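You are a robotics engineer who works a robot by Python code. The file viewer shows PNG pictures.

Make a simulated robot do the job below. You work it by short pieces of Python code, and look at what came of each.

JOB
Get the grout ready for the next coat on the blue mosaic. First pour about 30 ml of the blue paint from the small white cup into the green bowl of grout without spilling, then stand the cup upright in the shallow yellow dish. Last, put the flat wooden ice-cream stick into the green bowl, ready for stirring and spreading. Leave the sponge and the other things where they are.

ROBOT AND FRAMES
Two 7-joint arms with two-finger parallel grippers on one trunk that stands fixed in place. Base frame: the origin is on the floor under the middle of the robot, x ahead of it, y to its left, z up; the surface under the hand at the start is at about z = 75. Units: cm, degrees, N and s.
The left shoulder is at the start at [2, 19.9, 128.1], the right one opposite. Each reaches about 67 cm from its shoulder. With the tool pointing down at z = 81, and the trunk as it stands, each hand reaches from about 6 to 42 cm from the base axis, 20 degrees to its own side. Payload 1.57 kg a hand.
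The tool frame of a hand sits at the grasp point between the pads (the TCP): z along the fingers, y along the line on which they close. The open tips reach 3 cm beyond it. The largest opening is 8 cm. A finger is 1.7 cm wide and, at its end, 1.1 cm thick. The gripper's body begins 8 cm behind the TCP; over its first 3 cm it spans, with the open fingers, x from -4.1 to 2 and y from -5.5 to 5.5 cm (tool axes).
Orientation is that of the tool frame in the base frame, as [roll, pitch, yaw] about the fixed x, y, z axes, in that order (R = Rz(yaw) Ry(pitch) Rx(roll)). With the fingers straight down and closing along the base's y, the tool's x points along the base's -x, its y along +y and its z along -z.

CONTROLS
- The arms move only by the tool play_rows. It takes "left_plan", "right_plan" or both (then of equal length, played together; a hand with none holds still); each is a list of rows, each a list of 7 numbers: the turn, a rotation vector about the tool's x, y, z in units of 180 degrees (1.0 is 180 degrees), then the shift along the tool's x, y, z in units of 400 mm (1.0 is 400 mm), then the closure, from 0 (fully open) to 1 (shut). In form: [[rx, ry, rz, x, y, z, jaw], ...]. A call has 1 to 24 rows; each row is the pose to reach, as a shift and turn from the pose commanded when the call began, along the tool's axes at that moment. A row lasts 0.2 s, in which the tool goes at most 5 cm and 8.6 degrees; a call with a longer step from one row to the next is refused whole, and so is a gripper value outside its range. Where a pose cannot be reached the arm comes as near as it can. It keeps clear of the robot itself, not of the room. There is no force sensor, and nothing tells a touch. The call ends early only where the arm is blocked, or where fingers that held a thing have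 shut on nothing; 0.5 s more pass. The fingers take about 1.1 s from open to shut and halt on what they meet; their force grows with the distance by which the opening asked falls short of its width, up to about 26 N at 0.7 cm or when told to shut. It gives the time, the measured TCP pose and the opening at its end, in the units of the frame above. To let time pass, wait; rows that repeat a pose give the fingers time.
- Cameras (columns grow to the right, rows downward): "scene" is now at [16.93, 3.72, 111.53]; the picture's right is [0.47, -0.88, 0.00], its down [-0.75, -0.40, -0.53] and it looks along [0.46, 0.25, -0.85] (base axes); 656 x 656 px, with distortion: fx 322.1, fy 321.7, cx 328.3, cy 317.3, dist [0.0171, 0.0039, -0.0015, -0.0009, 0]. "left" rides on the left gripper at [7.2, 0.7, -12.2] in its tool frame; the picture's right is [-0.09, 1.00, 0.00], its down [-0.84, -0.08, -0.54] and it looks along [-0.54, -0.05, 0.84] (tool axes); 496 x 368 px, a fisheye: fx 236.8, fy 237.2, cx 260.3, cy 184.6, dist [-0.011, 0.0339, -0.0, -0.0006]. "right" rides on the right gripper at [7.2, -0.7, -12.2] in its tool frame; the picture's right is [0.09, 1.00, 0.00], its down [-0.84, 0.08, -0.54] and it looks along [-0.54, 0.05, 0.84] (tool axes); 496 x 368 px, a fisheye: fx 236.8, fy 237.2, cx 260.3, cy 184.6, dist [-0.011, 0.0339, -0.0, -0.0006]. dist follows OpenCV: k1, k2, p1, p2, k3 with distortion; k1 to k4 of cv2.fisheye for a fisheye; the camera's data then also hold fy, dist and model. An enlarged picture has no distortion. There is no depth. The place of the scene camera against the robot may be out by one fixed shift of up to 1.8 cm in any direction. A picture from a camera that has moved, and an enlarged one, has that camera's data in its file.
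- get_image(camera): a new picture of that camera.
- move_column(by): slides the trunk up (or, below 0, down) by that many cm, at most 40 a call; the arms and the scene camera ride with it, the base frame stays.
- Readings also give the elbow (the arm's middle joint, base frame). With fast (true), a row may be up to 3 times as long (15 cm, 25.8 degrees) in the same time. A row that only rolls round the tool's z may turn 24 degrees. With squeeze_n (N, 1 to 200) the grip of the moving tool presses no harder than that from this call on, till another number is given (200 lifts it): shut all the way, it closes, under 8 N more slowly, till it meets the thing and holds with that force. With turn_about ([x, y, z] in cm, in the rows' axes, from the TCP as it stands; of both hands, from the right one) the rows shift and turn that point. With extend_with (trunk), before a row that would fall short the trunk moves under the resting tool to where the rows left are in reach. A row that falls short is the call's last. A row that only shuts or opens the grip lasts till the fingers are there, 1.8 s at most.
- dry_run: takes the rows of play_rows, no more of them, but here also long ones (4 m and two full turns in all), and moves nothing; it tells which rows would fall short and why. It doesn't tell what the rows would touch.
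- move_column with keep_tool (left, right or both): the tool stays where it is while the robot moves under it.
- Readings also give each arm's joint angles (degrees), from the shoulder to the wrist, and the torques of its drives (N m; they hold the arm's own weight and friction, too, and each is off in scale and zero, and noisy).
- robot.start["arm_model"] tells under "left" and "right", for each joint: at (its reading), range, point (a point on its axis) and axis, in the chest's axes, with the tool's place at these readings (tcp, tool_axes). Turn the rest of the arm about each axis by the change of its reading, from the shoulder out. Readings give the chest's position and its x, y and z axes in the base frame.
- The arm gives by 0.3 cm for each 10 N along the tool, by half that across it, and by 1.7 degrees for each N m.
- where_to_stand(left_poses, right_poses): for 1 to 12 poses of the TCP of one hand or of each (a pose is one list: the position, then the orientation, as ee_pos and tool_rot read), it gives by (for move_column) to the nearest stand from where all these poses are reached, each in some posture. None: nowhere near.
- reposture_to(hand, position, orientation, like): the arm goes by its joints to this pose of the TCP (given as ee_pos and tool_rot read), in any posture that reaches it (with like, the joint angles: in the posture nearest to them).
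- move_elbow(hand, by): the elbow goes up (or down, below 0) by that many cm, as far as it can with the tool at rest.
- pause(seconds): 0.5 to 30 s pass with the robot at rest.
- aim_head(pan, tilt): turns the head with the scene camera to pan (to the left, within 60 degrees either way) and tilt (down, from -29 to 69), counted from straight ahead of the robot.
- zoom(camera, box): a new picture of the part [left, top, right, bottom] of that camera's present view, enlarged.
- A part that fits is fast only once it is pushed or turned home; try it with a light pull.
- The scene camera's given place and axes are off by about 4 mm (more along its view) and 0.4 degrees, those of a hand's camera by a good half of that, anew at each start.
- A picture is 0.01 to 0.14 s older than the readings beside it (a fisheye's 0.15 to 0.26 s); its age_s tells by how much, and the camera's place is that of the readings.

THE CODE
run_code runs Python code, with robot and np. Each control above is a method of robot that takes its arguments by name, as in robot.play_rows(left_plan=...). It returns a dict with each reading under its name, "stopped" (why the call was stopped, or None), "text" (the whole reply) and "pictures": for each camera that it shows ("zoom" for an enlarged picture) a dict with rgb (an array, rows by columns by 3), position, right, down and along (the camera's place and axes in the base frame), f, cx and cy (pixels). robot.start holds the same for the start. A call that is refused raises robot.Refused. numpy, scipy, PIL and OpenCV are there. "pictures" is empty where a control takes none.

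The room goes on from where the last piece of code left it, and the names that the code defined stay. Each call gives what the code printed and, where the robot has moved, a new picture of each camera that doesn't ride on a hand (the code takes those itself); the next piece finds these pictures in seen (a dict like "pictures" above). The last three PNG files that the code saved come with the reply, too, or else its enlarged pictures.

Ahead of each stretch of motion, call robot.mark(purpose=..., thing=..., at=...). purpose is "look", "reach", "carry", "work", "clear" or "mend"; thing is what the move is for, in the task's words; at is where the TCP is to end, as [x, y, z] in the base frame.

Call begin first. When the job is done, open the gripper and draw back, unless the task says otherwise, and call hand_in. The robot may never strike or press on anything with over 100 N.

Request:
begin()

```text
The code runs in /workdir/runs/start0.
t: 0.0
left_ee_pos: [21.62, 33.0, 109.94]
left_tool_rot: [-180.0, 0.0, -179.9]
left_gripper_width: 8.01
left_joint angles: [-18.5, 80.0, 31.8, 131.1, 91.4, -106.0, 37.0]
left_joint torques: [4.06, 7.39, 3.05, -0.03, 0.05, -0.02, 0.03]
left_elbow: [3.13, 43.28, 124.82]
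right_ee_pos: [34.82, 0.78, 114.66]
right_tool_rot: [179.9, 0.0, 180.0]
right_gripper_width: 8.0
right_joint angles: [89.6, 2.6, -71.2, 75.9, -95.1, 108.1, -107.6]
right_joint torques: [8.95, -0.37, 2.93, -0.1, 0.07, -0.19, -0.04]
right_elbow: [26.07, -18.79, 128.76]
trunk travel left (down, up): [-65.6, 58.4]
chest position: [-0.02, -0.06, 128.14]
chest axes: [[1.0, 0.0004, 0.0], [-0.0004, 1.0, 0.0], [0.0, 0.0, 1.0]]
head pan, tilt: [28.1, 58.2]
at 0 s; pictures: scene
```

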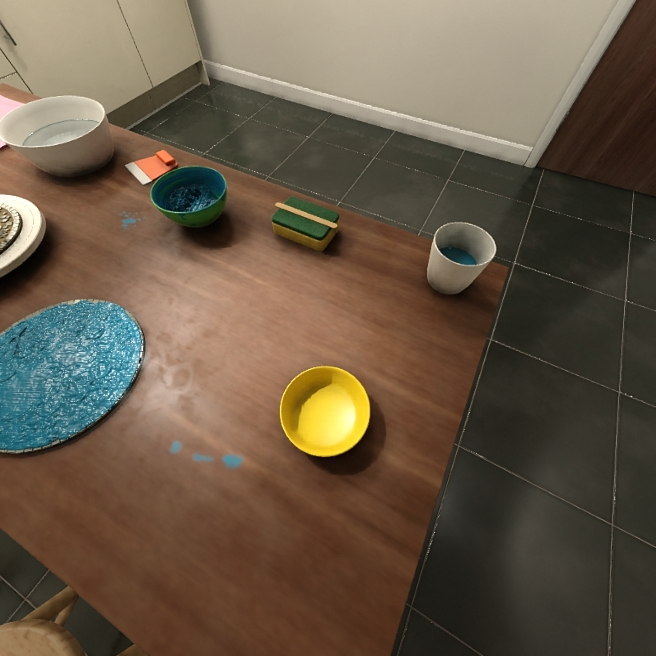

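```python
import json
from PIL import Image
s=robot.start
print(s.keys())
print(s['text'])
print(json.dumps(s['arm_model'],default=str))
p=s['pictures']['scene']
print({k:v for k,v in p.items() if k!='rgb'})
Z={}
for n,b in dict(cup=[405,200,515,310],bowl=[135,145,245,255],sponge=[255,170,365,280]).items():
    r=robot.zoom(camera='scene',box=b)
    Z[n]=r['pictures']['zoom']
    print({k:v for k,v in Z[n].items() if k!='rgb'},Z[n]['rgb'].shape)
    Image.fromarray(Z[n]['rgb']).save(n+'.png')
```

```text
dict_keys(['stopped', 'text', 't', 'left_ee_pos', 'left_tool_rot', 'left_gripper_width', 'left_joint angles', 'left_joint torques', 'left_elbow', 'right_ee_pos', 'right_tool_rot', 'right_gripper_width', 'right_joint angles', 'right_joint torques', 'right_elbow', 'trunk travel left (down, up)', 'chest position', 'chest axes', 'head pan, tilt', 'pictures', 'arm_model'])
t: 0.0
left_ee_pos: [21.62, 33.0, 109.94]
left_tool_rot: [-180.0, 0.0, -179.9]
left_gripper_width: 8.01
left_joint angles: [-18.5, 80.0, 31.8, 131.1, 91.4, -106.0, 37.0]
left_joint torques: [4.06, 7.39, 3.05, -0.03, 0.05, -0.02, 0.03]
left_elbow: [3.13, 43.28, 124.82]
right_ee_pos: [34.82, 0.78, 114.66]
right_tool_rot: [179.9, 0.0, 180.0]
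right_gripper_width: 8.0
right_joint angles: [89.6, 2.6, -71.2, 75.9, -95.1, 108.1, -107.6]
right_joint torques: [8.95, -0.37, 2.93, -0.1, 0.07, -0.19, -0.04]
right_elbow: [26.07, -18.79, 128.76]
trunk travel left (down, up): [-65.6, 58.4]
chest position: [-0.02, -0.06, 128.14]
chest axes: [[1.0, 0.0004, 0.0], [-0.0004, 1.0, 0.0], [0.0, 0.0, 1.0]]
head pan, tilt: [28.1, 58.2]
{"left": {"at": [-18.49, 80.04, 31.8, 131.07, 91.37, -105.99, 36.97], "range": [[-66.0, 170.0], [-23.0, 147.0], [-147.0, 147.0], [2.0, 144.0], [-164.0, 164.0], [-115.0, 115.0], [-172.0, 172.0]], "point": [[2.0, 13.78, 0.0], [2.0, 19.89, 0.0], [1.61, 26.96, -1.18], [3.23, 43.69, -3.34], [10.22, 41.71, -1.33], [21.75, 33.02, 2.81], [21.75, 33.02, -2.69]], "axis": [[0.0, -1.0, 0.0], [0.9484, 0.0, -0.3171], [0.0548, -0.9849, 0.164], [0.2343, -0.147, -0.961], [-0.7678, 0.5784, -0.2756], [-0.6017, -0.7987, 0.0003], [0.0, 0.0004, 1.0]], "slides": [false, false, false, false, false, false, false], "tcp": [21.75, 33.02, -18.19], "tool_axes": [[-1.0, 0.0004, 0.0], [0.0004, 1.0, -0.0004], [0.0, -0.0004, -1.0]]}, "right": {"at": [89.62, 2.59, -71.23, 75.86, -95.13, 108.07, -107.64], "range": [[-66.0, 170.0], [-23.0, 147.0], [-147.0, 147.0], [2.0, 144.0], [-164.0, 164.0], [-115.0, 115.0], [-172.0, 172.0]], "point": [[2.0, -13.78, 0.0], [2.0, -19.89, 0.0], [9.17, -20.22, -0.05], [26.01, -18.5, 0.68], [30.55, -12.82, 2.65], [34.87, 0.79, 7.31], [34.87, 0.79, 1.81]], "axis": [[0.0, -1.0, 0.0], [-0.0066, 0.0, -1.0], [0.999, -0.0452, -0.0066], [-0.0083, -0.3215, 0.9469], [0.2877, 0.9061, 0.3101], [-0.9531, 0.3027, 0.0], [0.0, -0.0001, -1.0]], "slides": [false, false, false, false, false, false, false], "tcp": [34.88, 0.79, -13.69], "tool_axes": [[-1.0, -0.0003, 0.0], [-0.0003, 1.0, -0.0001], [0.0, -0.0001, -1.0]]}}
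{'position': array([ 16.93,   3.72, 111.53]), 'right': array([ 0.4716, -0.8818,  0.    ]), 'down': array([-0.7495, -0.4009, -0.5268]), 'along': array([ 0.4645,  0.2484, -0.85  ]), 'f': 322.1, 'cx': 328.3, 'cy': 317.3, 'fy': 321.7, 'dist': array([ 0.0171,  0.0039, -0.0015, -0.0009,  0.    ]), 'model': 'radial', 'age_s': 0.077}
{'position': array([ 16.93,   3.72, 111.53]), 'right': array([ 0.4716, -0.8818,  0.    ]), 'down': array([-0.7495, -0.4009, -0.5268]), 'along': array([ 0.4645,  0.2484, -0.85  ]), 'f': 1925.8, 'cx': -456.2, 'cy': 698.6, 'age_s': 0.077} (656, 656, 3)
{'position': array([ 16.93,   3.72, 111.53]), 'right': array([ 0.4716, -0.8818,  0.    ]), 'down': array([-0.7495, -0.4009, -0.5268]), 'along': array([ 0.4645,  0.2484, -0.85  ]), 'f': 1934.5, 'cx': 1150.9, 'cy': 1026.3, 'age_s': 0.077} (656, 656, 3)
{'position': array([ 16.93,   3.72, 111.53]), 'right': array([ 0.4716, -0.8818,  0.    ]), 'down': array([-0.7495, -0.4009, -0.5268]), 'along': array([ 0.4645,  0.2484, -0.85  ]), 'f': 1923.0, 'cx': 436.8, 'cy': 876.7, 'age_s': 0.077} (656, 656, 3)
at 0 s; pictures: cup.png, bowl.png, sponge.png
```

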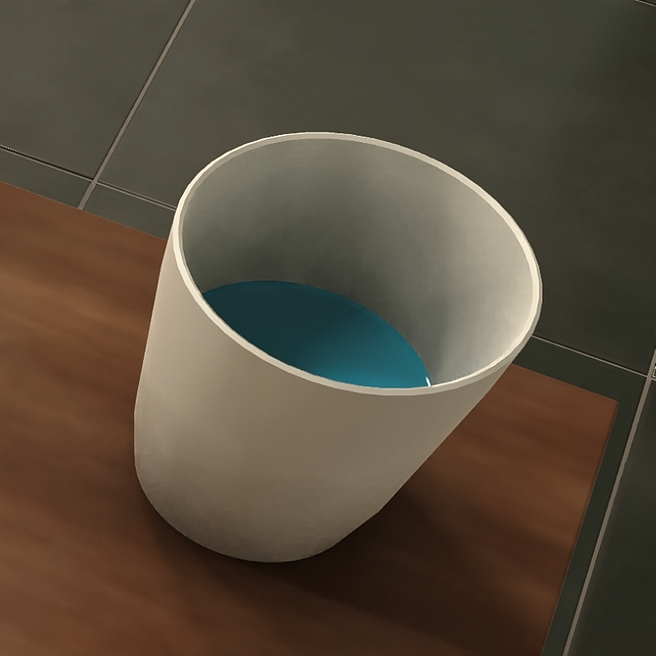

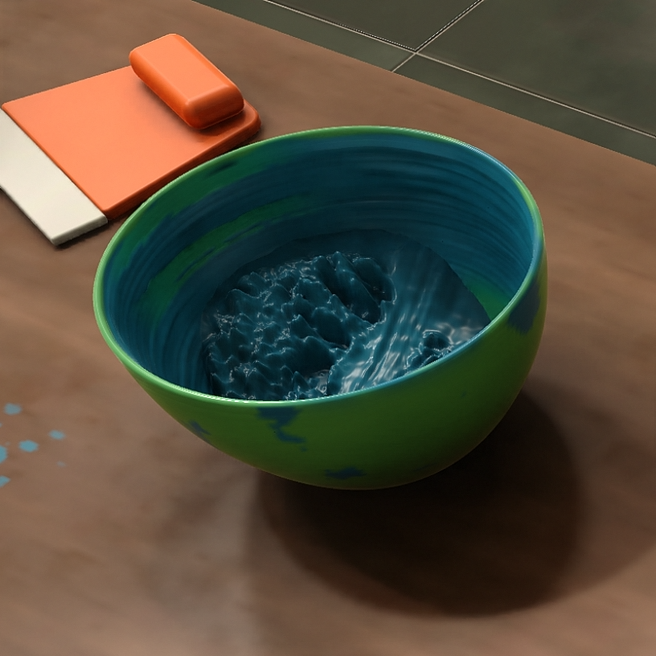

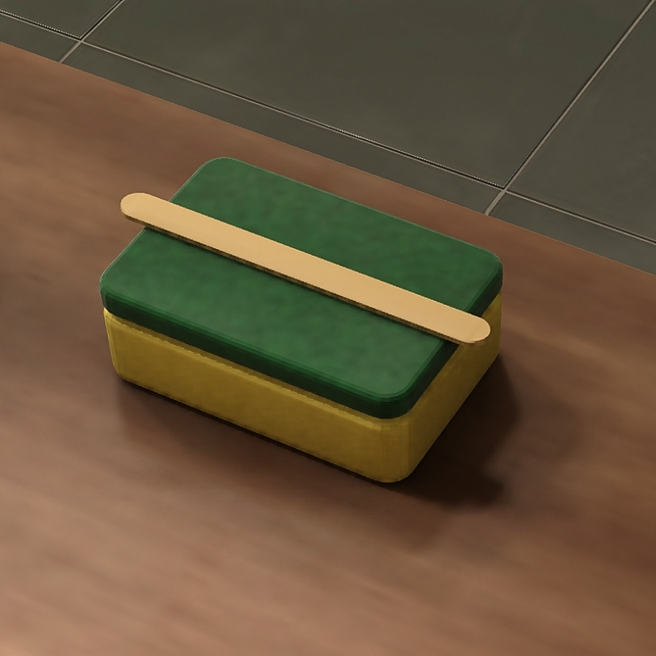

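```python
H0={}
for c in ['left','right']:
    r=robot.get_image(camera=c)
    H0[c]=r['pictures'][c]
    print({k:v for k,v in H0[c].items() if k!='rgb'})
    Image.fromarray(H0[c]['rgb']).resize((992,736),Image.LANCZOS).save(c+'.png')
r=robot.zoom(camera='scene',box=[265,355,385,475]); Z['dish']=r['pictures']['zoom']; Image.fromarray(Z['dish']['rgb']).save('dish.png')
print({k:v for k,v in Z['dish'].items() if k!='rgb'})
```

```text
{'position': array([ 14.45,  33.72, 122.18]), 'right': array([9.140e-02, 9.958e-01, 5.000e-04]), 'down': array([ 0.8367, -0.077 ,  0.5422]), 'along': array([ 0.54  , -0.0492, -0.8403]), 'f': 236.8, 'cx': 260.3, 'cy': 184.6, 'fy': 237.2, 'dist': array([-0.011 ,  0.0339, -0.    , -0.0006]), 'model': 'fisheye', 'age_s': 0.224}
{'position': array([ 27.61,   0.16, 126.55]), 'right': array([-9.160e-02,  9.958e-01, -7.000e-04]), 'down': array([0.8372, 0.0774, 0.5413]), 'along': array([ 0.5391,  0.049 , -0.8409]), 'f': 236.8, 'cx': 260.3, 'cy': 184.6, 'fy': 237.2, 'dist': array([-0.011 ,  0.0339, -0.    , -0.0006]), 'model': 'fisheye', 'age_s': 0.189}
{'position': array([ 16.93,   3.72, 111.53]), 'right': array([ 0.4716, -0.8818,  0.    ]), 'down': array([-0.7495, -0.4009, -0.5268]), 'along': array([ 0.4645,  0.2484, -0.85  ]), 'f': 1762.3, 'cx': 345.9, 'cy': -206.5, 'age_s': 0.077}
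at 0 s; pictures: left.png, right.png, dish.png
```

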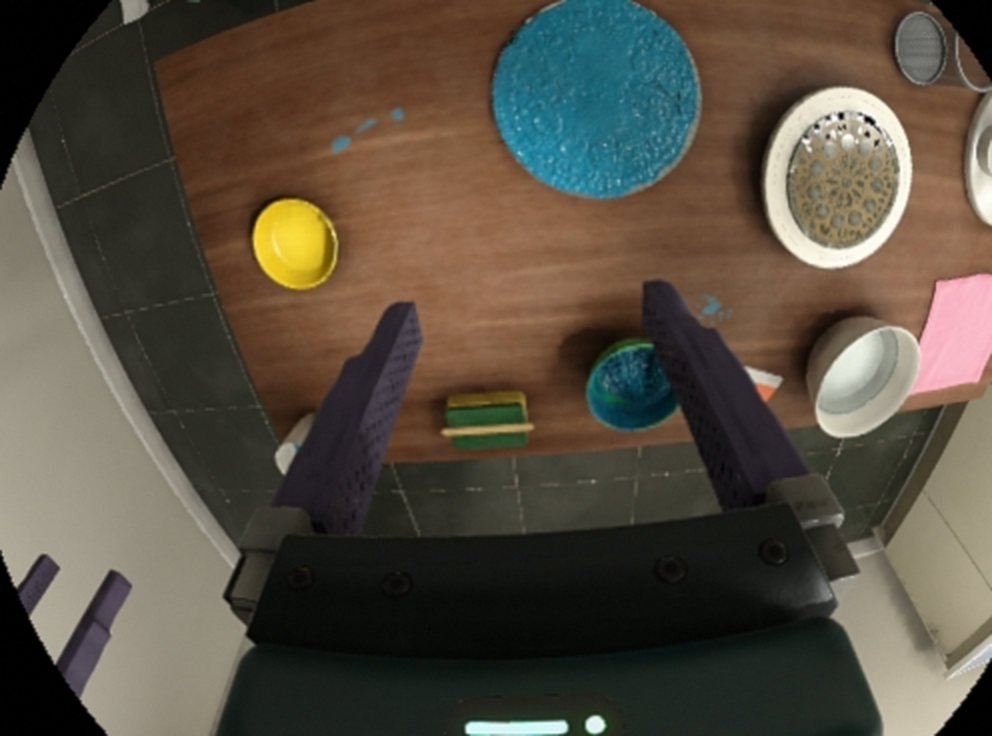

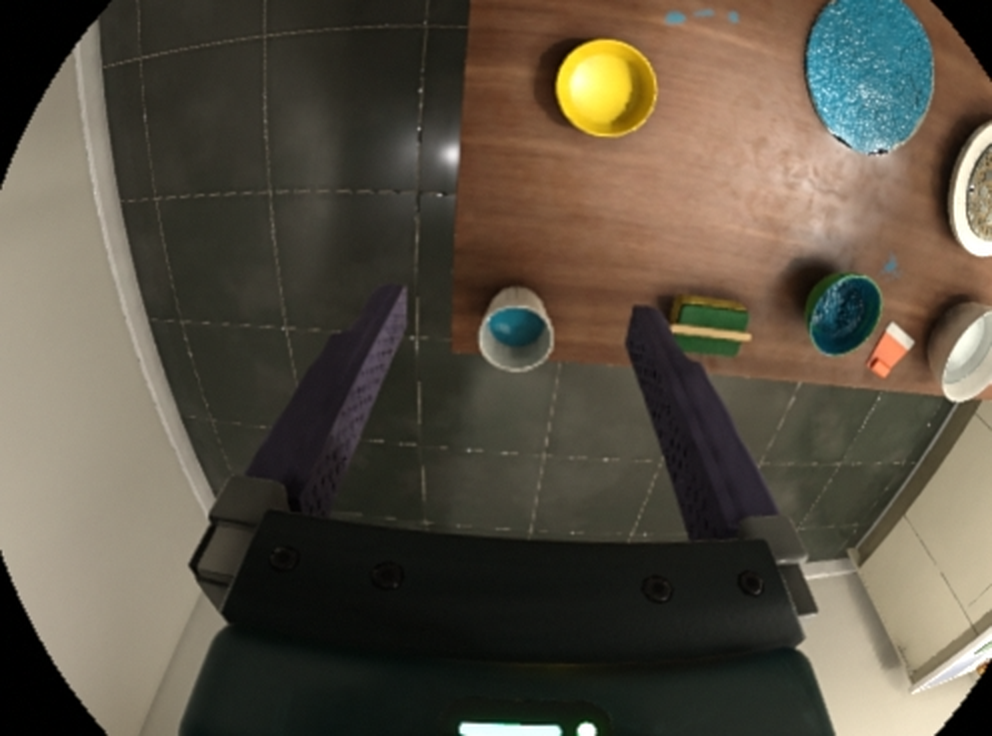

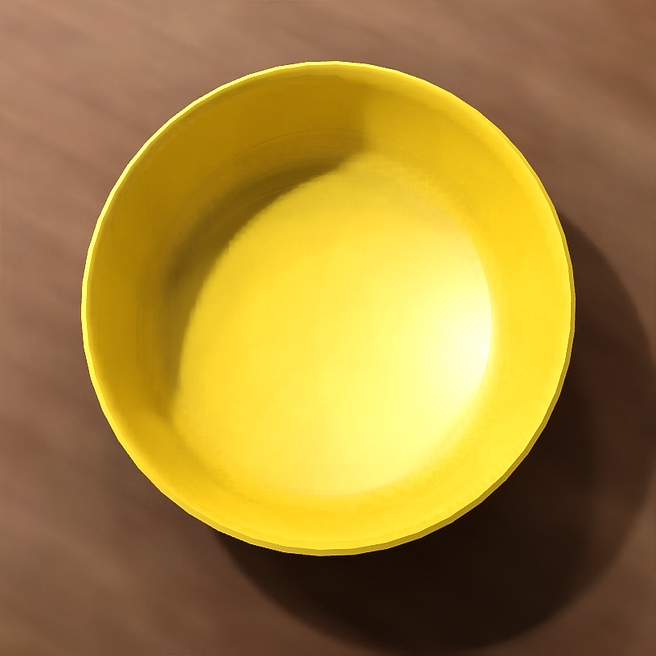

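```python
import cv2
from scipy.optimize import least_squares
from scipy.spatial.transform import Rotation as Rot
def ray(p,u,v):
    fy=p.get('fy',p['f'])
    K=np.array([[p['f'],0,p['cx']],[0,fy,p['cy']],[0,0,1.]])
    pt=np.array([[[u,v]]],float)
    m=p.get('model')
    if m=='fisheye': x,y=cv2.fisheye.undistortPoints(pt,K,np.array(p['dist'],float))[0,0]
    elif m=='radial': x,y=cv2.undistortPoints(pt,K,np.array(p['dist'],float))[0,0]
    else: x,y=(u-p['cx'])/p['f'],(v-p['cy'])/fy
    d=x*np.array(p['right'])+y*np.array(p['down'])+np.array(p['along'])
    return d/np.linalg.norm(d)
def proj(p,P,off=np.zeros(3)):
    P=np.atleast_2d(P)-(np.array(p['position'])+off)
    c=np.stack([P@p['right'],P@p['down'],P@p['along']],1)
    fy=p.get('fy',p['f']); m=p.get('model')
    if m=='fisheye':
        r=np.hypot(c[:,0],c[:,1]); th=np.arctan2(r,c[:,2]); k=p['dist']
        td=th*(1+k[0]*th**2+k[1]*th**4+k[2]*th**6+k[3]*th**8)
        x=td*c[:,0]/np.maximum(r,1e-9); y=td*c[:,1]/np.maximum(r,1e-9)
    else:
        x=c[:,0]/c[:,2]; y=c[:,1]/c[:,2]
        if m=='radial':
            k1,k2,p1,p2,k3=p['dist']; r2=x*x+y*y; f=1+k1*r2+k2*r2**2+k3*r2**3
            x,y=x*f+2*p1*x*y+p2*(r2+2*x*x), y*f+p1*(r2+2*y*y)+2*p2*x*y
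    return np.stack([p['f']*x+p['cx'],fy*y+p['cy']],1)
def onz(p,u,v,z,off=np.zeros(3)):
    d=ray(p,u,v); o=np.array(p['position'])+off
    return o+d*(z-o[2])/d[2]
def zoom(cam,box,name):
    z=robot.zoom(camera=cam,box=box)['pictures']['zoom']; Z[name]=z
    Image.fromarray(z['rgb']).save(name+'.png'); return z
for n,(c,b) in dict(rcup=('right',[218,130,298,200]),rbowl=('right',[325,105,465,205]),lbowl=('left',[210,130,400,240])).items():
    z=zoom(c,b,n); print({k:v for k,v in z.items() if k!='rgb'},z['rgb'].shape)
```

```text
{'position': array([ 27.61,   0.16, 126.55]), 'right': array([-9.160e-02,  9.958e-01, -7.000e-04]), 'down': array([0.8372, 0.0774, 0.5413]), 'along': array([ 0.5391,  0.049 , -0.8409]), 'f': 1427.7, 'cx': 262.4, 'cy': 369.9, 'age_s': 0.189} (496, 496, 3)
{'position': array([ 27.61,   0.16, 126.55]), 'right': array([-9.160e-02,  9.958e-01, -7.000e-04]), 'down': array([0.8372, 0.0774, 0.5413]), 'along': array([ 0.5391,  0.049 , -0.8409]), 'f': 534.1, 'cx': -150.2, 'cy': 342.6, 'age_s': 0.189} (496, 496, 3)
{'position': array([ 14.45,  33.72, 122.18]), 'right': array([9.140e-02, 9.958e-01, 5.000e-04]), 'down': array([ 0.8367, -0.077 ,  0.5422]), 'along': array([ 0.54  , -0.0492, -0.8403]), 'f': 549.1, 'cx': 120.5, 'cy': 246.6, 'age_s': 0.224} (496, 496, 3)
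at 0 s; pictures: rcup.png, rbowl.png, lbowl.png
```

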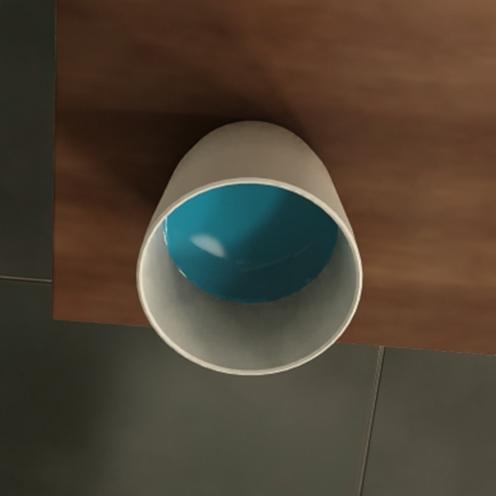

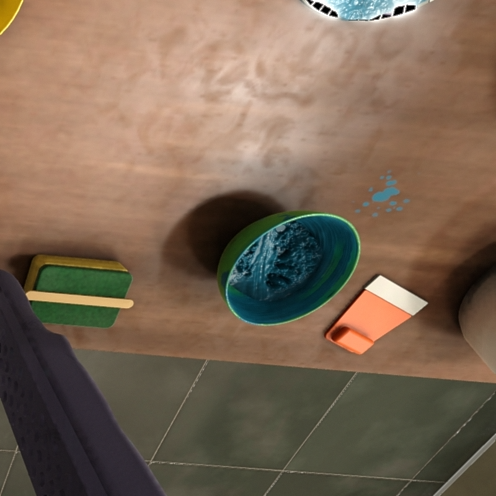

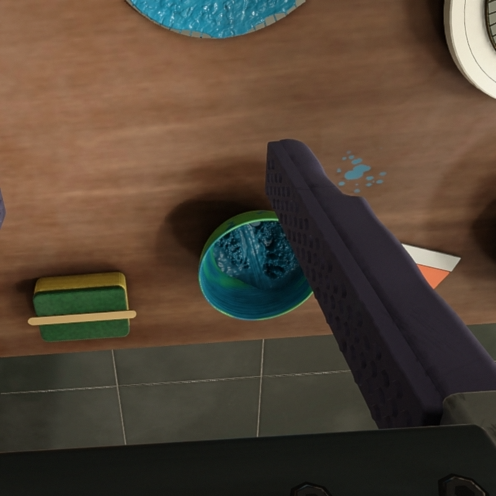

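```python
def montage(names,out):
    ims=[Z[n]['rgb'] for n in names]; h=max(i.shape[0] for i in ims)
    Image.fromarray(np.hstack([np.pad(i,((0,h-i.shape[0]),(0,0),(0,0))) for i in ims])).save(out)
def zz(cam,c,half,name):
    z=robot.zoom(camera=cam,box=[c[0]-half,c[1]-half,c[0]+half,c[1]+half])['pictures']['zoom']; Z[name]=z; return z
zz('left',(244,210),40,'lsp'); zz('right',(355,163),40,'rsp')
zz('left',(184,64),40,'lspot'); zz('right',(351,40),40,'rspot'); zz('scene',(205,455),55,'sspot')
zz('left',(356,152),40,'lspot2'); zz('right',(445,133),40,'rspot2'); zz('scene',(128,220),55,'sspot2')
montage(['lsp','rsp'],'m1.png'); montage(['lspot','rspot','sspot'],'m2.png'); montage(['lspot2','rspot2','sspot2'],'m3.png')
```

```text
at 0 s; pictures: m1.png, m2.png, m3.png
```

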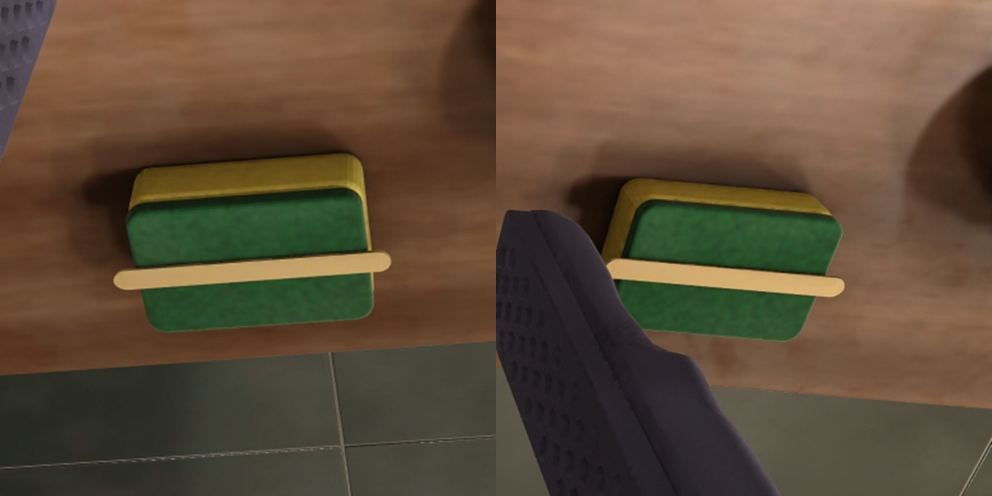

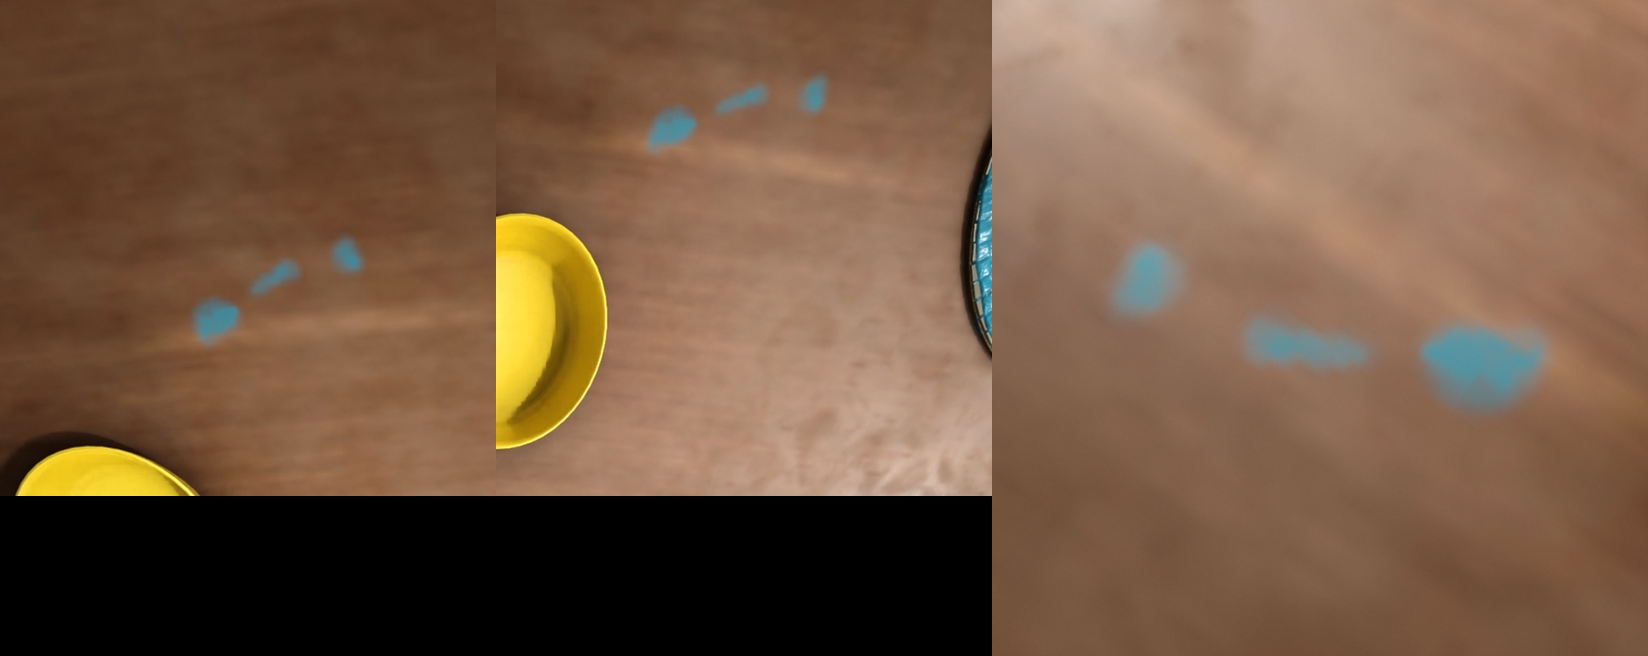

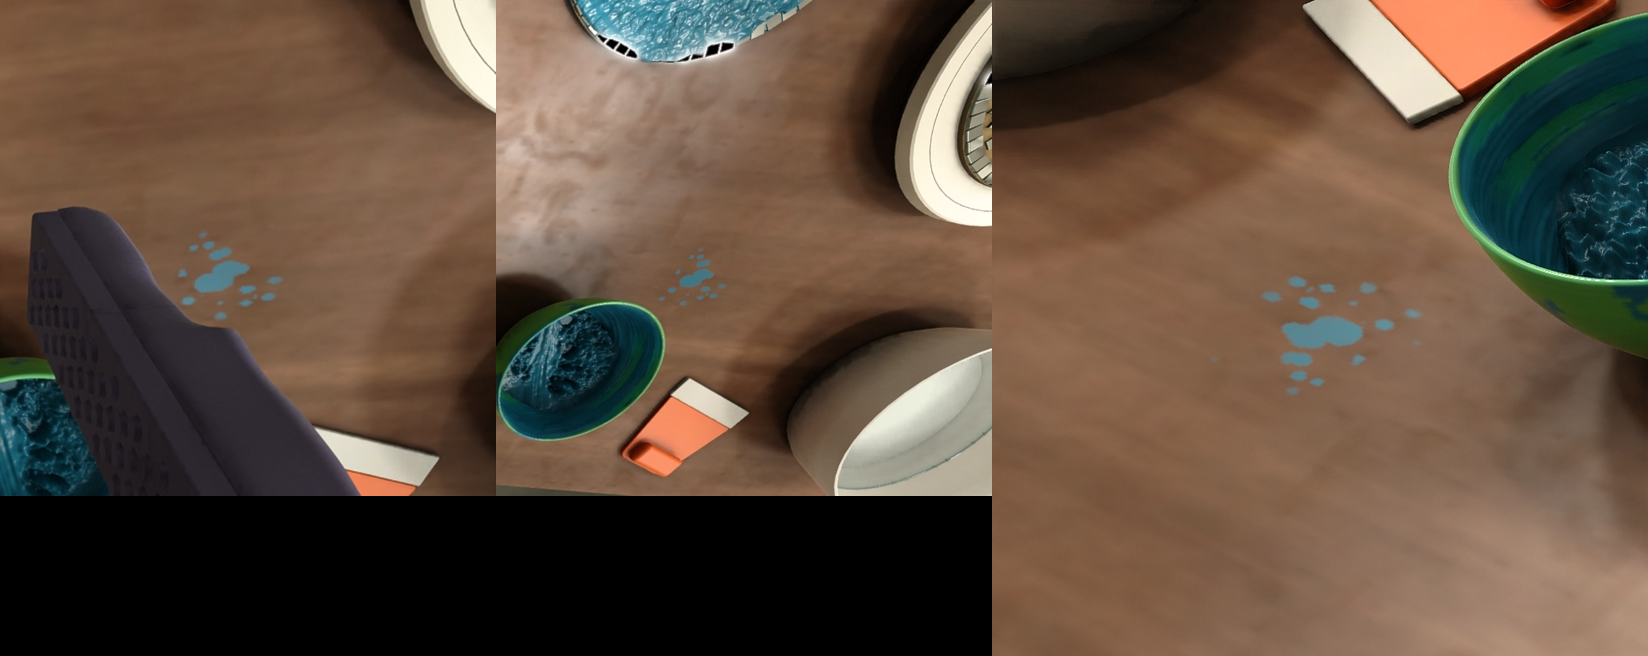

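```python
from scipy import ndimage as ndi
def blob(n,u,v):
    im=Z[n]['rgb'].astype(float); m=(im[...,2]-im[...,0])>5
    lab,k=ndi.label(m); l=lab[v,u]; yy,xx=np.nonzero(lab==l); return (n,xx.mean(),yy.mean())
pts={
 'a':[blob('lspot',216,320),blob('rspot',176,128),blob('sspot',490,360)],
 'b':[blob('lspot',277,276),blob('rspot',250,98),blob('sspot',300,346)],
 'c':[blob('lspot',347,256),blob('rspot',319,95),blob('sspot',156,280)],
 'd':[blob('lspot2',220,277),blob('rspot2',199,278),blob('sspot2',335,332)],
 'e':[('lspot2',438.5,458),('rspot2',252,413),('sspot2',312,5)],
 'sL':[('lsp',391,261),('rsp',348,287),('sponge',122.5,200)],
 'sR':[('lsp',114,280.5),('sponge',488,335)],
 'corner':[('rcup',53,319.5),('cup',617,401)],
}
def tri(obs,offs=None):
    A=np.zeros((3,3));b=np.zeros(3);L=[]
    for n,u,v in obs:
        p=Z[n] if isinstance(n,str) else n
        d=ray(p,u,v);o=np.array(p['position']);M=np.eye(3)-np.outer(d,d);A+=M;b+=M@o;L.append((M,o))
    X=np.linalg.solve(A,b);return X,[round(float(np.linalg.norm(M@(X-o))),2) for M,o in L]
for k,o in pts.items():
    print(k,tri(o[:2]),tri(o))
```

```text
a (array([16.29558542, 15.22635109, 74.55411589]), [0.01, 0.01]) (array([16.40300908, 15.16612893, 74.47914987]), [0.1, 0.14, 0.24])
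b (array([14.96405624, 18.36530191, 74.54654368]), [0.0, 0.0]) (array([15.08376128, 18.27918753, 74.36830012]), [0.12, 0.2, 0.31])
c (array([14.50628234, 21.69682509, 74.55281605]), [0.01, 0.01]) (array([14.6212497 , 21.60241828, 74.26710527]), [0.13, 0.25, 0.35])
d (array([38.90813617, 54.17915384, 74.23191768]), [0.04, 0.04]) (array([39.22649067, 54.67397362, 73.12731021]), [0.2, 0.49, 0.48])
e (array([49.96581227, 66.41828768, 74.33150619]), [0.05, 0.05]) (array([50.51667914, 67.25376783, 73.08350273]), [0.28, 0.52, 0.55])
sL (array([51.51874613, 31.95773096, 77.62953159]), [0.06, 0.06]) (array([51.73253065, 32.07793806, 76.81402597]), [0.43, 0.31, 0.58])
sR (array([51.53640578, 20.46649175, 76.93039351]), [0.48, 0.48]) (array([51.53640578, 20.46649175, 76.93039351]), [0.48, 0.48])
corner (array([61.60261203, -6.10001302, 70.7517516 ]), [0.22, 0.22]) (array([61.60261203, -6.10001302, 70.7517516 ]), [0.22, 0.22])
at 0 s; pictures: none, as the robot has not moved
```

```python
def camof(n): 
    p=Z[n]['position']; 
    return 'scene' if abs(p[2]-111.53)<.01 else ('left' if p[1]>20 else 'right')
cams=['scene','left','right']
def corr(p,x):
    q=dict(p); R=Rot.from_rotvec(np.radians(x[3:6])).as_matrix()
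    q['position']=np.array(p['position'])+x[:3]
    for k in['right','down','along']: q[k]=R@np.array(p[k])
    return q
keys=list(pts); flat=['a','b','c','d','corner']
def res(x):
    r=[]
    C={c:x[6*i:6*i+6] for i,c in enumerate(cams)}; zt=x[18]
    for j,k in enumerate(keys):
        X=x[19+3*j:22+3*j]
        for n,u,v in pts[k]:
            q=corr(Z[n],C[camof(n)]); d=ray(q,u,v); w=X-q['position']; w/=np.linalg.norm(w)
            r+=list((w-d)/0.0007)
        if k in flat: r.append((X[2]-zt)/0.03)
    r.append((x[19+3*keys.index('sL')+2]-x[19+3*keys.index('sR')+2])/0.03)
    r+=list(C['scene'][:3]/1.0)+list(C['scene'][3:]/0.3)
    for c in['left','right']: r+=list(C[c][:3]/0.17)+list(C[c][3:]/0.17)
    return np.array(r)
x0=np.r_[np.zeros(18),74.5,np.concatenate([tri(pts[k])[0] for k in keys])]
S=least_squares(res,x0); x=S.x
np.set_printoptions(precision=2,suppress=True,linewidth=150)
CC={c:x[6*i:6*i+6] for i,c in enumerate(cams)}
print(CC,x[18],2*S.cost); print(np.sqrt(np.diag(np.linalg.inv(S.jac.T@S.jac)))[:19])
for j,k in enumerate(keys): print(k,x[19+3*j:22+3*j])
ZC={n:corr(Z[n],CC[camof(n)]) for n in Z}
def circ(c,r,n=90,R=np.eye(3)):
    t=np.linspace(0,2*np.pi,n,endpoint=False); return np.array(c)+r*np.stack([np.cos(t),np.sin(t),0*t],1)@R.T
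def fitc(obs,x0):
    def f(x):
        return [np.linalg.norm(onz(ZC[n],u,v,x[2])[:2]-x[:2])-x[3] for n,L in obs.items() for u,v in L]
    s=least_squares(f,x0); return s.x,np.std(s.fun)
print('cup',fitc({'cup':[(173,240),(200,170),(320,131.5),(440,162),(520,228),(542,295),(500,368),(400,395),(290,366),(200,303)],'rcup':[(137,275),(250,177),(363,275),(250,376)]},[52,3,83,3.8]))
print('bowl',fitc({'bowl':[(93,298),(150,203),(260,143),(380,125),(500,161),(545,243),(300,407),(180,395)],'lbowl':[(199,275),(253,320)],'rbowl':[(360,243),(253,325),(319,212),(224,297)]},[48,42,81,6]))
```

```text
{'scene': array([-0.46, -0.29,  1.7 , -0.11, -0.17,  0.02]), 'left': array([-0.  ,  0.01, -0.05,  0.05,  0.  , -0.13]), 'right': array([ 0.01, -0.  ,  0.  , -0.01, -0.02,  0.12])} 74.38883770137055 7.525033099425926
[0.22 0.18 0.2  0.1  0.21 0.12 0.15 0.17 0.13 0.14 0.14 0.12 0.15 0.16 0.13 0.11 0.14 0.12 0.41]
a [16.26 15.24 74.39]
b [14.93 18.38 74.39]
c [14.47 21.72 74.39]
d [38.82 54.07 74.39]
e [49.78 66.16 74.59]
sL [51.43 31.94 77.71]
sR [51.46 20.51 77.71]
corner [59.38 -5.83 74.39]
cup (array([52.47,  2.03, 82.02,  4.01]), np.float64(0.04212297318015004))
bowl (array([45.69, 44.22, 79.87,  5.92]), np.float64(0.04609736558141599))
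at 0 s; pictures: none, as the robot has not moved
```

```python
def overlay(n,curves,scale=2,cam=None,crop=None):
    q=cam or ZC[n]; im=cv2.resize(q['rgb'],None,fx=scale,fy=scale,interpolation=cv2.INTER_CUBIC).copy()
    for P,col in curves:
        uv=(proj(q,P)+.5)*scale-.5
        for u,v in uv:
            if abs(u)<1e4 and abs(v)<1e4: cv2.circle(im,(int(round(u)),int(round(v))),1,col,-1)
    return im
cupc=np.array([52.47,2.03]); ZT=74.39
print('liq',fitc({'cup':[(204,292),(230,283),(270,280),(320,287),(370,309),(410,345),(428,376)],'rcup':[(166,235),(184,278),(215,298),(255,304),(295,295),(325,268),(338,232)]},[52,2,78,3]))
print('dish', [onz(ZC['dish'],u,v,77.4) for u,v in [(81,310),(576,305),(325,61),(325,556)]])
print('table edge',[onz(corr(s['pictures']['scene'],CC['scene']),u,v,ZT) for u,v in [(0,529),(143,655),(391,655),(509,268)]])
Image.fromarray(cv2.resize(Z['cup']['rgb'],None,fx=2,fy=2,interpolation=cv2.INTER_CUBIC)).save('a.png')
Image.fromarray(cv2.resize(Z['rcup']['rgb'][100:400,100:400],None,fx=4,fy=4,interpolation=cv2.INTER_CUBIC)).save('b.png')
zz('left',(148,122),40,'ldish'); zz('right',(303,44),40,'rdish'); zz('left',(70,40),40,'lbase'); montage(['ldish','rdish','lbase'],'m1.png')
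```

```text
liq (array([52.69,  2.05, 77.68,  3.31]), np.float64(0.023190348934157216))
dish [array([22.78, 12.76, 77.4 ]), array([27.61,  3.97, 77.4 ]), array([29.88, 11.  , 77.4 ]), array([21.05,  6.2 , 77.4 ])]
table edge [array([ 0.88, 31.49, 74.39]), array([ 0.8 , 12.58, 74.39]), array([10.52, -5.96, 74.39]), array([59.2 , -5.89, 74.39])]
at 0 s; pictures: a.png, b.png, m1.png
```

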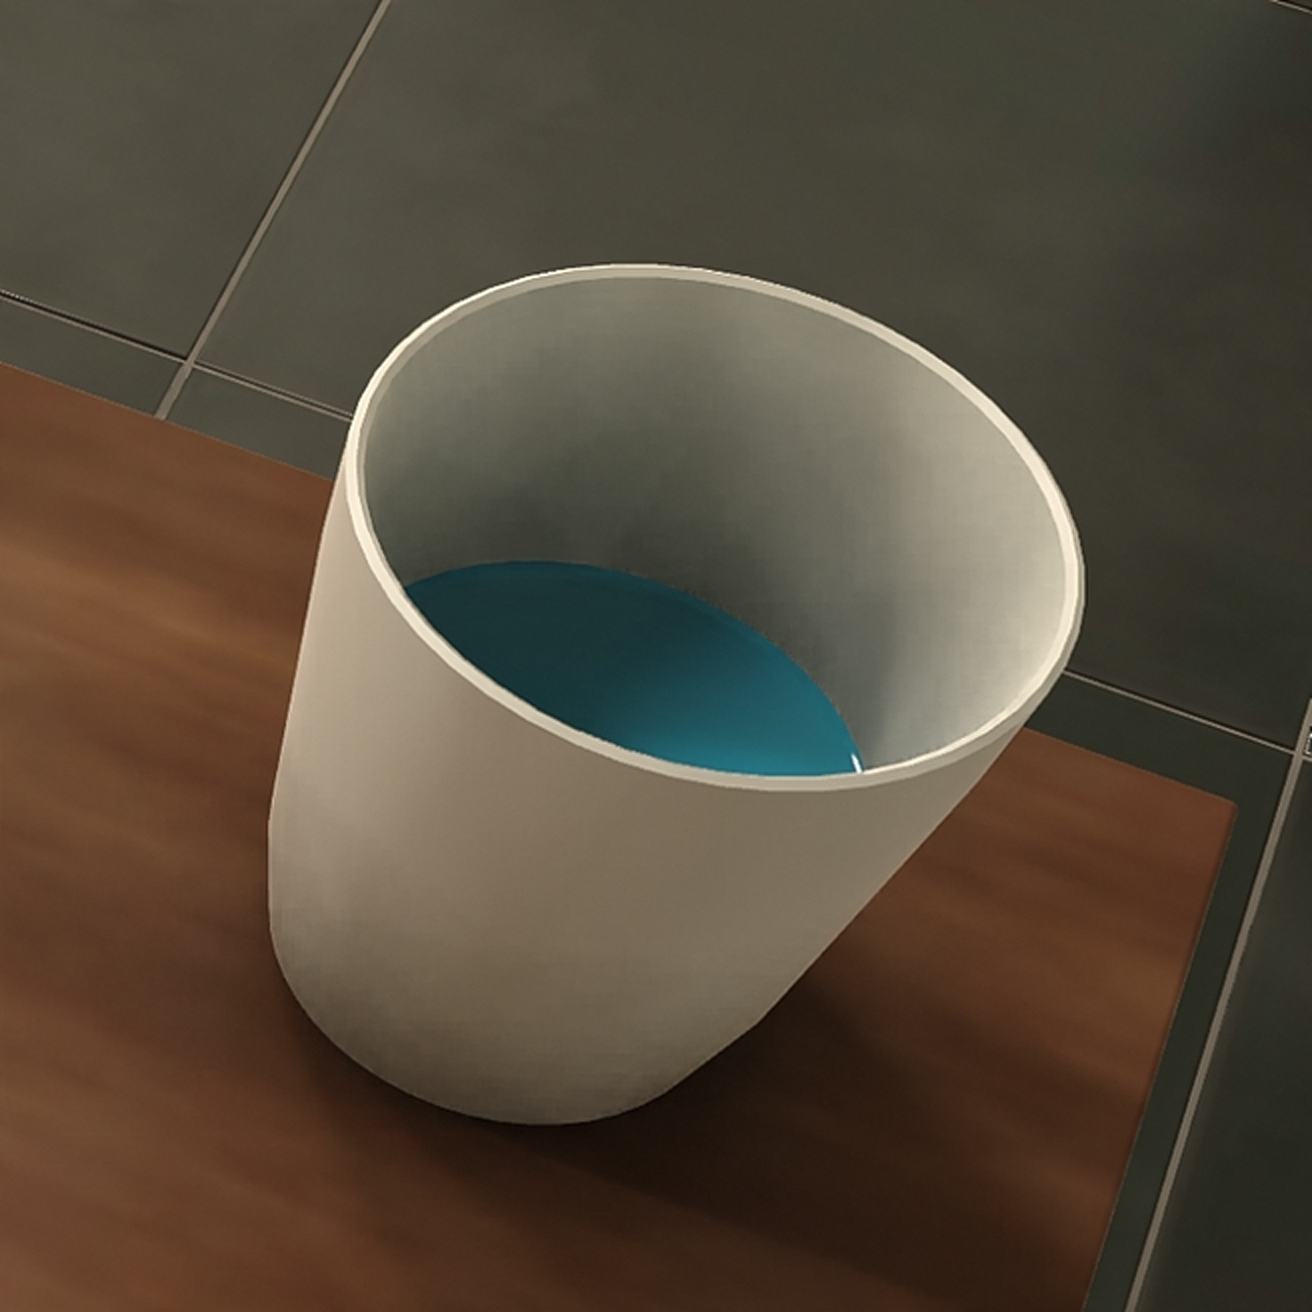

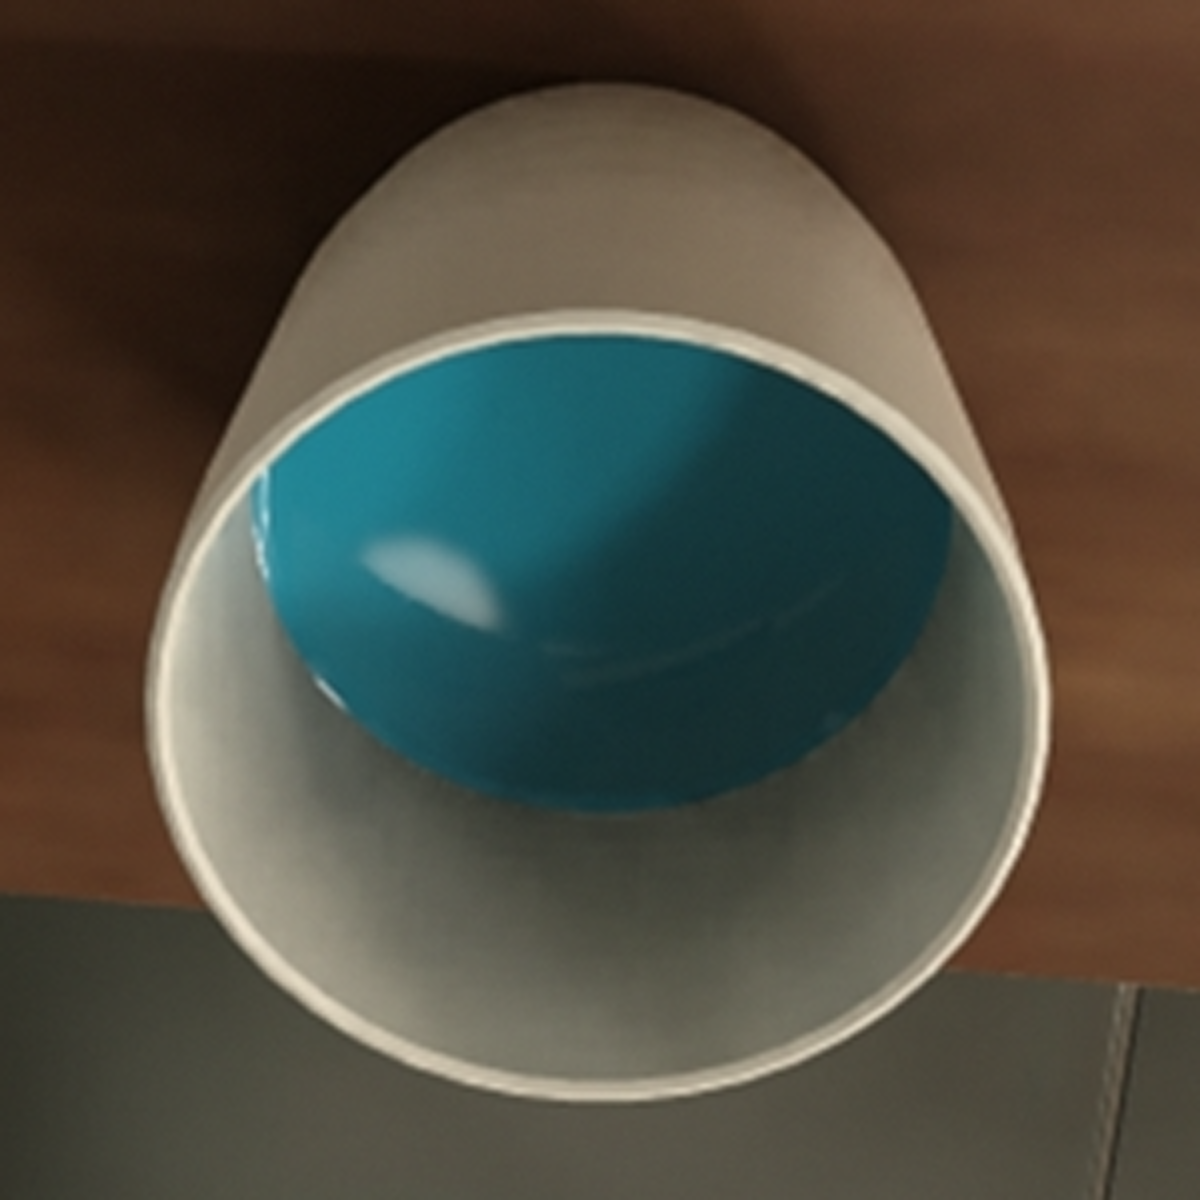

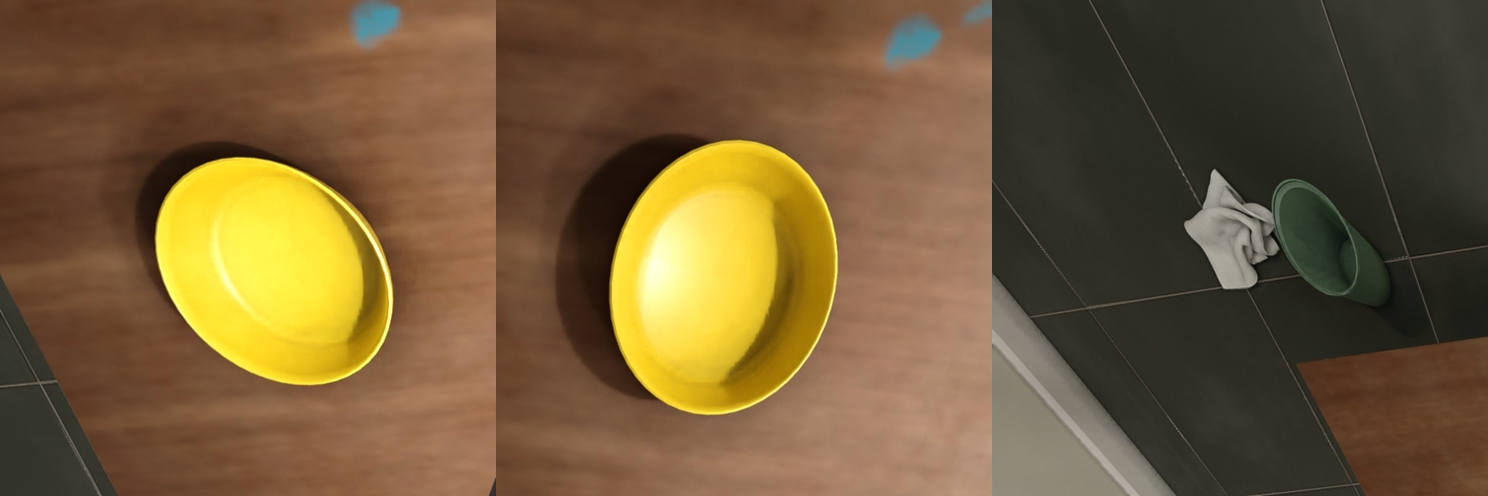

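```python
ZC={n:corr(Z[n],CC[camof(n)]) for n in Z}
A=lambda L:[((u+.5)/2-.5,(v+.5)/2-.5) for u,v in L]
B=lambda L:[((u+.5)/4-.5+100,(v+.5)/4-.5+100) for u,v in L]
silL=A([(330,505),(320,553),(295,683),(270,820),(269,900),(281,970),(330,1040),(400,1087),(470,1114)])
silR=A([(550,1125),(640,1107),(700,1066),(757,1023),(860,912),(960,803),(1025,725)])
rL=B([(200,535),(250,432),(310,285),(345,215),(420,147),(510,97),(610,81)]); rR=B([(710,99),(800,155),(880,240),(925,335),(985,480)])
zs=np.arange(74.4,82.2,.4)
print('z   ',zs-ZT)
for n,L in [('cup',silL),('cup',silR),('rcup',rL),('rcup',rR)]:
    print(n,np.array([min(np.linalg.norm(onz(ZC[n],u,v,z)[:2]-cupc) for u,v in L) for z in zs]))
def contour(n,mask,step=12):
    cs,_=cv2.findContours(mask.astype(np.uint8),cv2.RETR_EXTERNAL,cv2.CHAIN_APPROX_NONE); c=max(cs,key=len)[:,0,:]; return [tuple(map(float,q)) for q in c[::step]]
ob={}
for n in['dish','rdish','ldish']:
    im=Z[n]['rgb'].astype(float); ob[n]=contour(n,(im[...,1]-im[...,2])>70)
ob['ldish']=[q for q in ob['ldish'] if not(q[0]>290 and q[1]<300)]
print(fitc(ob,[25,8,77,5]))
```

```text
z    [0.01 0.41 0.81 1.21 1.61 2.01 2.41 2.81 3.21 3.61 4.01 4.41 4.81 5.21 5.61 6.01 6.41 6.81 7.21 7.61]
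cup [2.86 3.01 3.15 3.25 3.31 3.42 3.57 3.58 3.56 3.58 3.64 3.75 3.88 3.84 3.84 3.9  3.94 4.   4.1  4.25]
cup [2.9  2.99 3.11 3.25 3.32 3.43 3.58 3.58 3.56 3.58 3.65 3.76 3.91 3.86 3.86 3.91 4.01 4.   4.02 4.1 ]
rcup [2.9  3.02 3.13 3.18 3.24 3.3  3.38 3.46 3.46 3.47 3.5  3.54 3.59 3.65 3.72 3.79 3.84 3.88 3.93 3.99]
rcup [2.86 2.98 3.1  3.19 3.23 3.27 3.32 3.39 3.46 3.54 3.61 3.63 3.65 3.69 3.74 3.79 3.86 3.94 4.02 4.12]
(array([25.56,  8.58, 77.13,  5.05]), np.float64(0.01448347388054907))
at 0 s; pictures: none, as the robot has not moved
```

```python
AM=s['arm_model']
def fk(h,q,cz):
    m=AM[h]; R=np.eye(3); t=np.zeros(3); P=[]
    for i in range(7):
        a=np.array(m['axis'][i]);a=a/np.linalg.norm(a);p=np.array(m['point'][i]); P.append(R@p+t)
        Ri=Rot.from_rotvec(a*np.radians(q[i]-m['at'][i])).as_matrix()
        t=t+R@(p-Ri@p); R=R@Ri
    o=np.array([-0.02,-0.06,cz])
    return R@np.array(m['tcp'])+t+o, R@np.array(m['tool_axes']).T, np.array(P)+o
def ik(h,p,R,cz,q0,w=0.003):
    rg=np.array(AM[h]['range'])
    def f(q):
        pp,RR,_=fk(h,q,cz); return np.r_[pp-p,np.degrees(Rot.from_matrix(RR@R.T).as_rotvec())*.3,w*(q-q0)]
    r=least_squares(f,np.clip(q0,rg[:,0]+.1,rg[:,1]-.1),bounds=(rg[:,0],rg[:,1])); return r.x,np.linalg.norm(r.fun[:6])
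def TR(yaw,pitch,roll=0):
    # fingers along heading yaw, pitched down; camera on top at roll 0
    y,p=np.radians([yaw,pitch]); z=np.array([np.cos(y)*np.cos(p),np.sin(y)*np.cos(p),-np.sin(p)]); xx=np.array([np.cos(y)*np.sin(p),np.sin(y)*np.sin(p),np.cos(p)])
    return np.stack([xx,np.cross(z,xx),z],1)@Rot.from_euler('z',roll,degrees=True).as_matrix()
eul=lambda R:Rot.from_matrix(R).as_euler('xyz',degrees=True)
mat=lambda e:Rot.from_euler('xyz',e,degrees=True).as_matrix()
pose=lambda p,R:[float(v) for v in np.r_[p,eul(R)]]
for pit in [20,25,30,35]:
  for yw in [-10,-20,-35]:
    R=TR(yw,pit); p=np.r_[cupc,ZT+4.5]-1.5*R[:,2]
    print(pit,yw,robot.where_to_stand(left_poses=[pose(p,R)])['text'])
for nm,p,R in [('stick90',[51.4,26,80.5],TR(90,90)),('stick-90',[51.4,26,80.5],TR(-90,90)),('pour',[44,48,86],TR(10,25,76)),('dish',[25,9.5,80],TR(-60,25))]:
    print(nm,robot.where_to_stand(left_poses=[pose(p,R)])['text'])
```

```text
20 -10 by: -60.0
20 -20 by: -60.0
20 -35 by: -30.0
25 -10 by: -60.0
25 -20 by: -20.0
25 -35 by: -30.0
30 -10 by: -60.0
30 -20 by: -40.0
30 -35 by: -30.0
35 -10 by: None
35 -20 by: -40.0
35 -35 by: -30.0
stick90 by: None
stick-90 by: None
pour by: -20.0
dish by: -10.0
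at 0 s; pictures: scene
```

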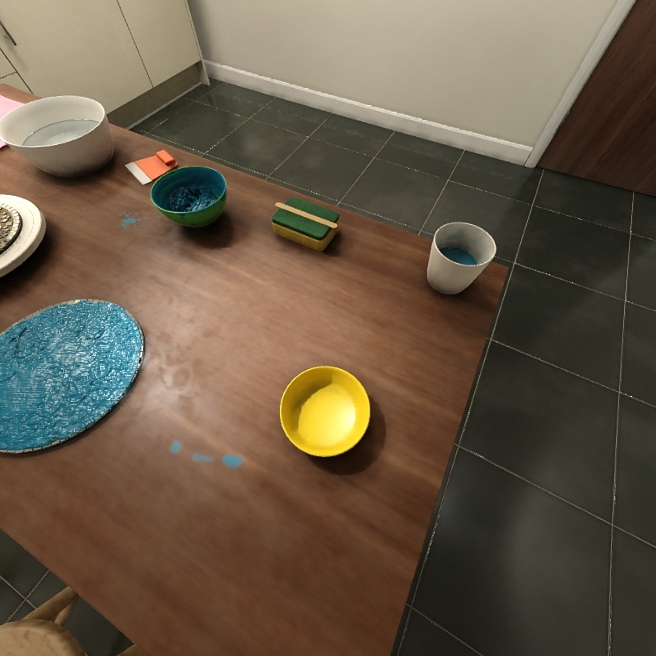

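```python
q0=np.array(s['left_joint angles']); qr0=np.array(s['right_joint angles'])
for e in [2,10,15,20,30,40,50,60,90,120,144]:
    q=q0.copy(); q[3]=e; _,_,P=fk('left',q,128.14); print(e,round(np.linalg.norm(P[5]-P[1]),2),end='; ')
print()
zt=77.5
print('sponge top L',[onz(ZC['lsp'],u,v,zt) for u,v in [(128,225),(135,266),(141,292),(149,322),(364,205),(367,250),(370,275),(373,305),(240,198),(260,326)]])
print('sponge top S',[onz(ZC['sponge'],u,v,zt) for u,v in [(205,164),(172,199),(143,228),(108,268),(492,272),(462,308),(443,340),(405,387)]])
print('stick',[onz(ZC['sponge'],u,v,77.71) for u,v in [(122,201),(140,193),(132,216),(488,334),(482,317),(468,341)]])
zz('scene',(331,226),27,'stR'); zz('scene',(280,207),27,'stL'); montage(['stL','stR'],'m1.png')
zz('left',(175,195),60,'fL'); zz('left',(350,190),60,'fR'); zz('left',(45,312),45,'fo'); montage(['fL','fR','fo'],'m2.png')
```

```text
2 46.09; 10 46.29; 15 46.3; 20 46.22; 30 45.8; 40 45.03; 50 43.92; 60 42.47; 90 36.26; 120 27.59; 144 19.28; 
sponge top L [array([48.78, 21.55, 77.5 ]), array([50.92, 21.46, 77.5 ]), array([52.32, 21.46, 77.5 ]), array([54. , 21.5, 77.5]), array([48.67, 31.09, 77.5 ]), array([50.98, 31.01, 77.5 ]), array([52.31, 31.02, 77.5 ]), array([53.95, 31.  , 77.5 ]), array([47.86, 26.22, 77.5 ]), array([54.66, 26.14, 77.5 ])]
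sponge top S [array([54.03, 30.88, 77.5 ]), array([52.32, 30.9 , 77.5 ]), array([50.91, 30.96, 77.5 ]), array([49.09, 30.92, 77.5 ]), array([53.91, 21.64, 77.5 ]), array([52.28, 21.7 , 77.5 ]), array([50.95, 21.57, 77.5 ]), array([48.95, 21.62, 77.5 ])]
stick [array([51.37, 31.92, 77.71]), array([51.9 , 31.66, 77.71]), array([50.98, 31.33, 77.71]), array([51.51, 20.53, 77.71]), array([52.01, 20.96, 77.71]), array([51.03, 20.87, 77.71])]
at 0 s; pictures: m1.png, m2.png
```

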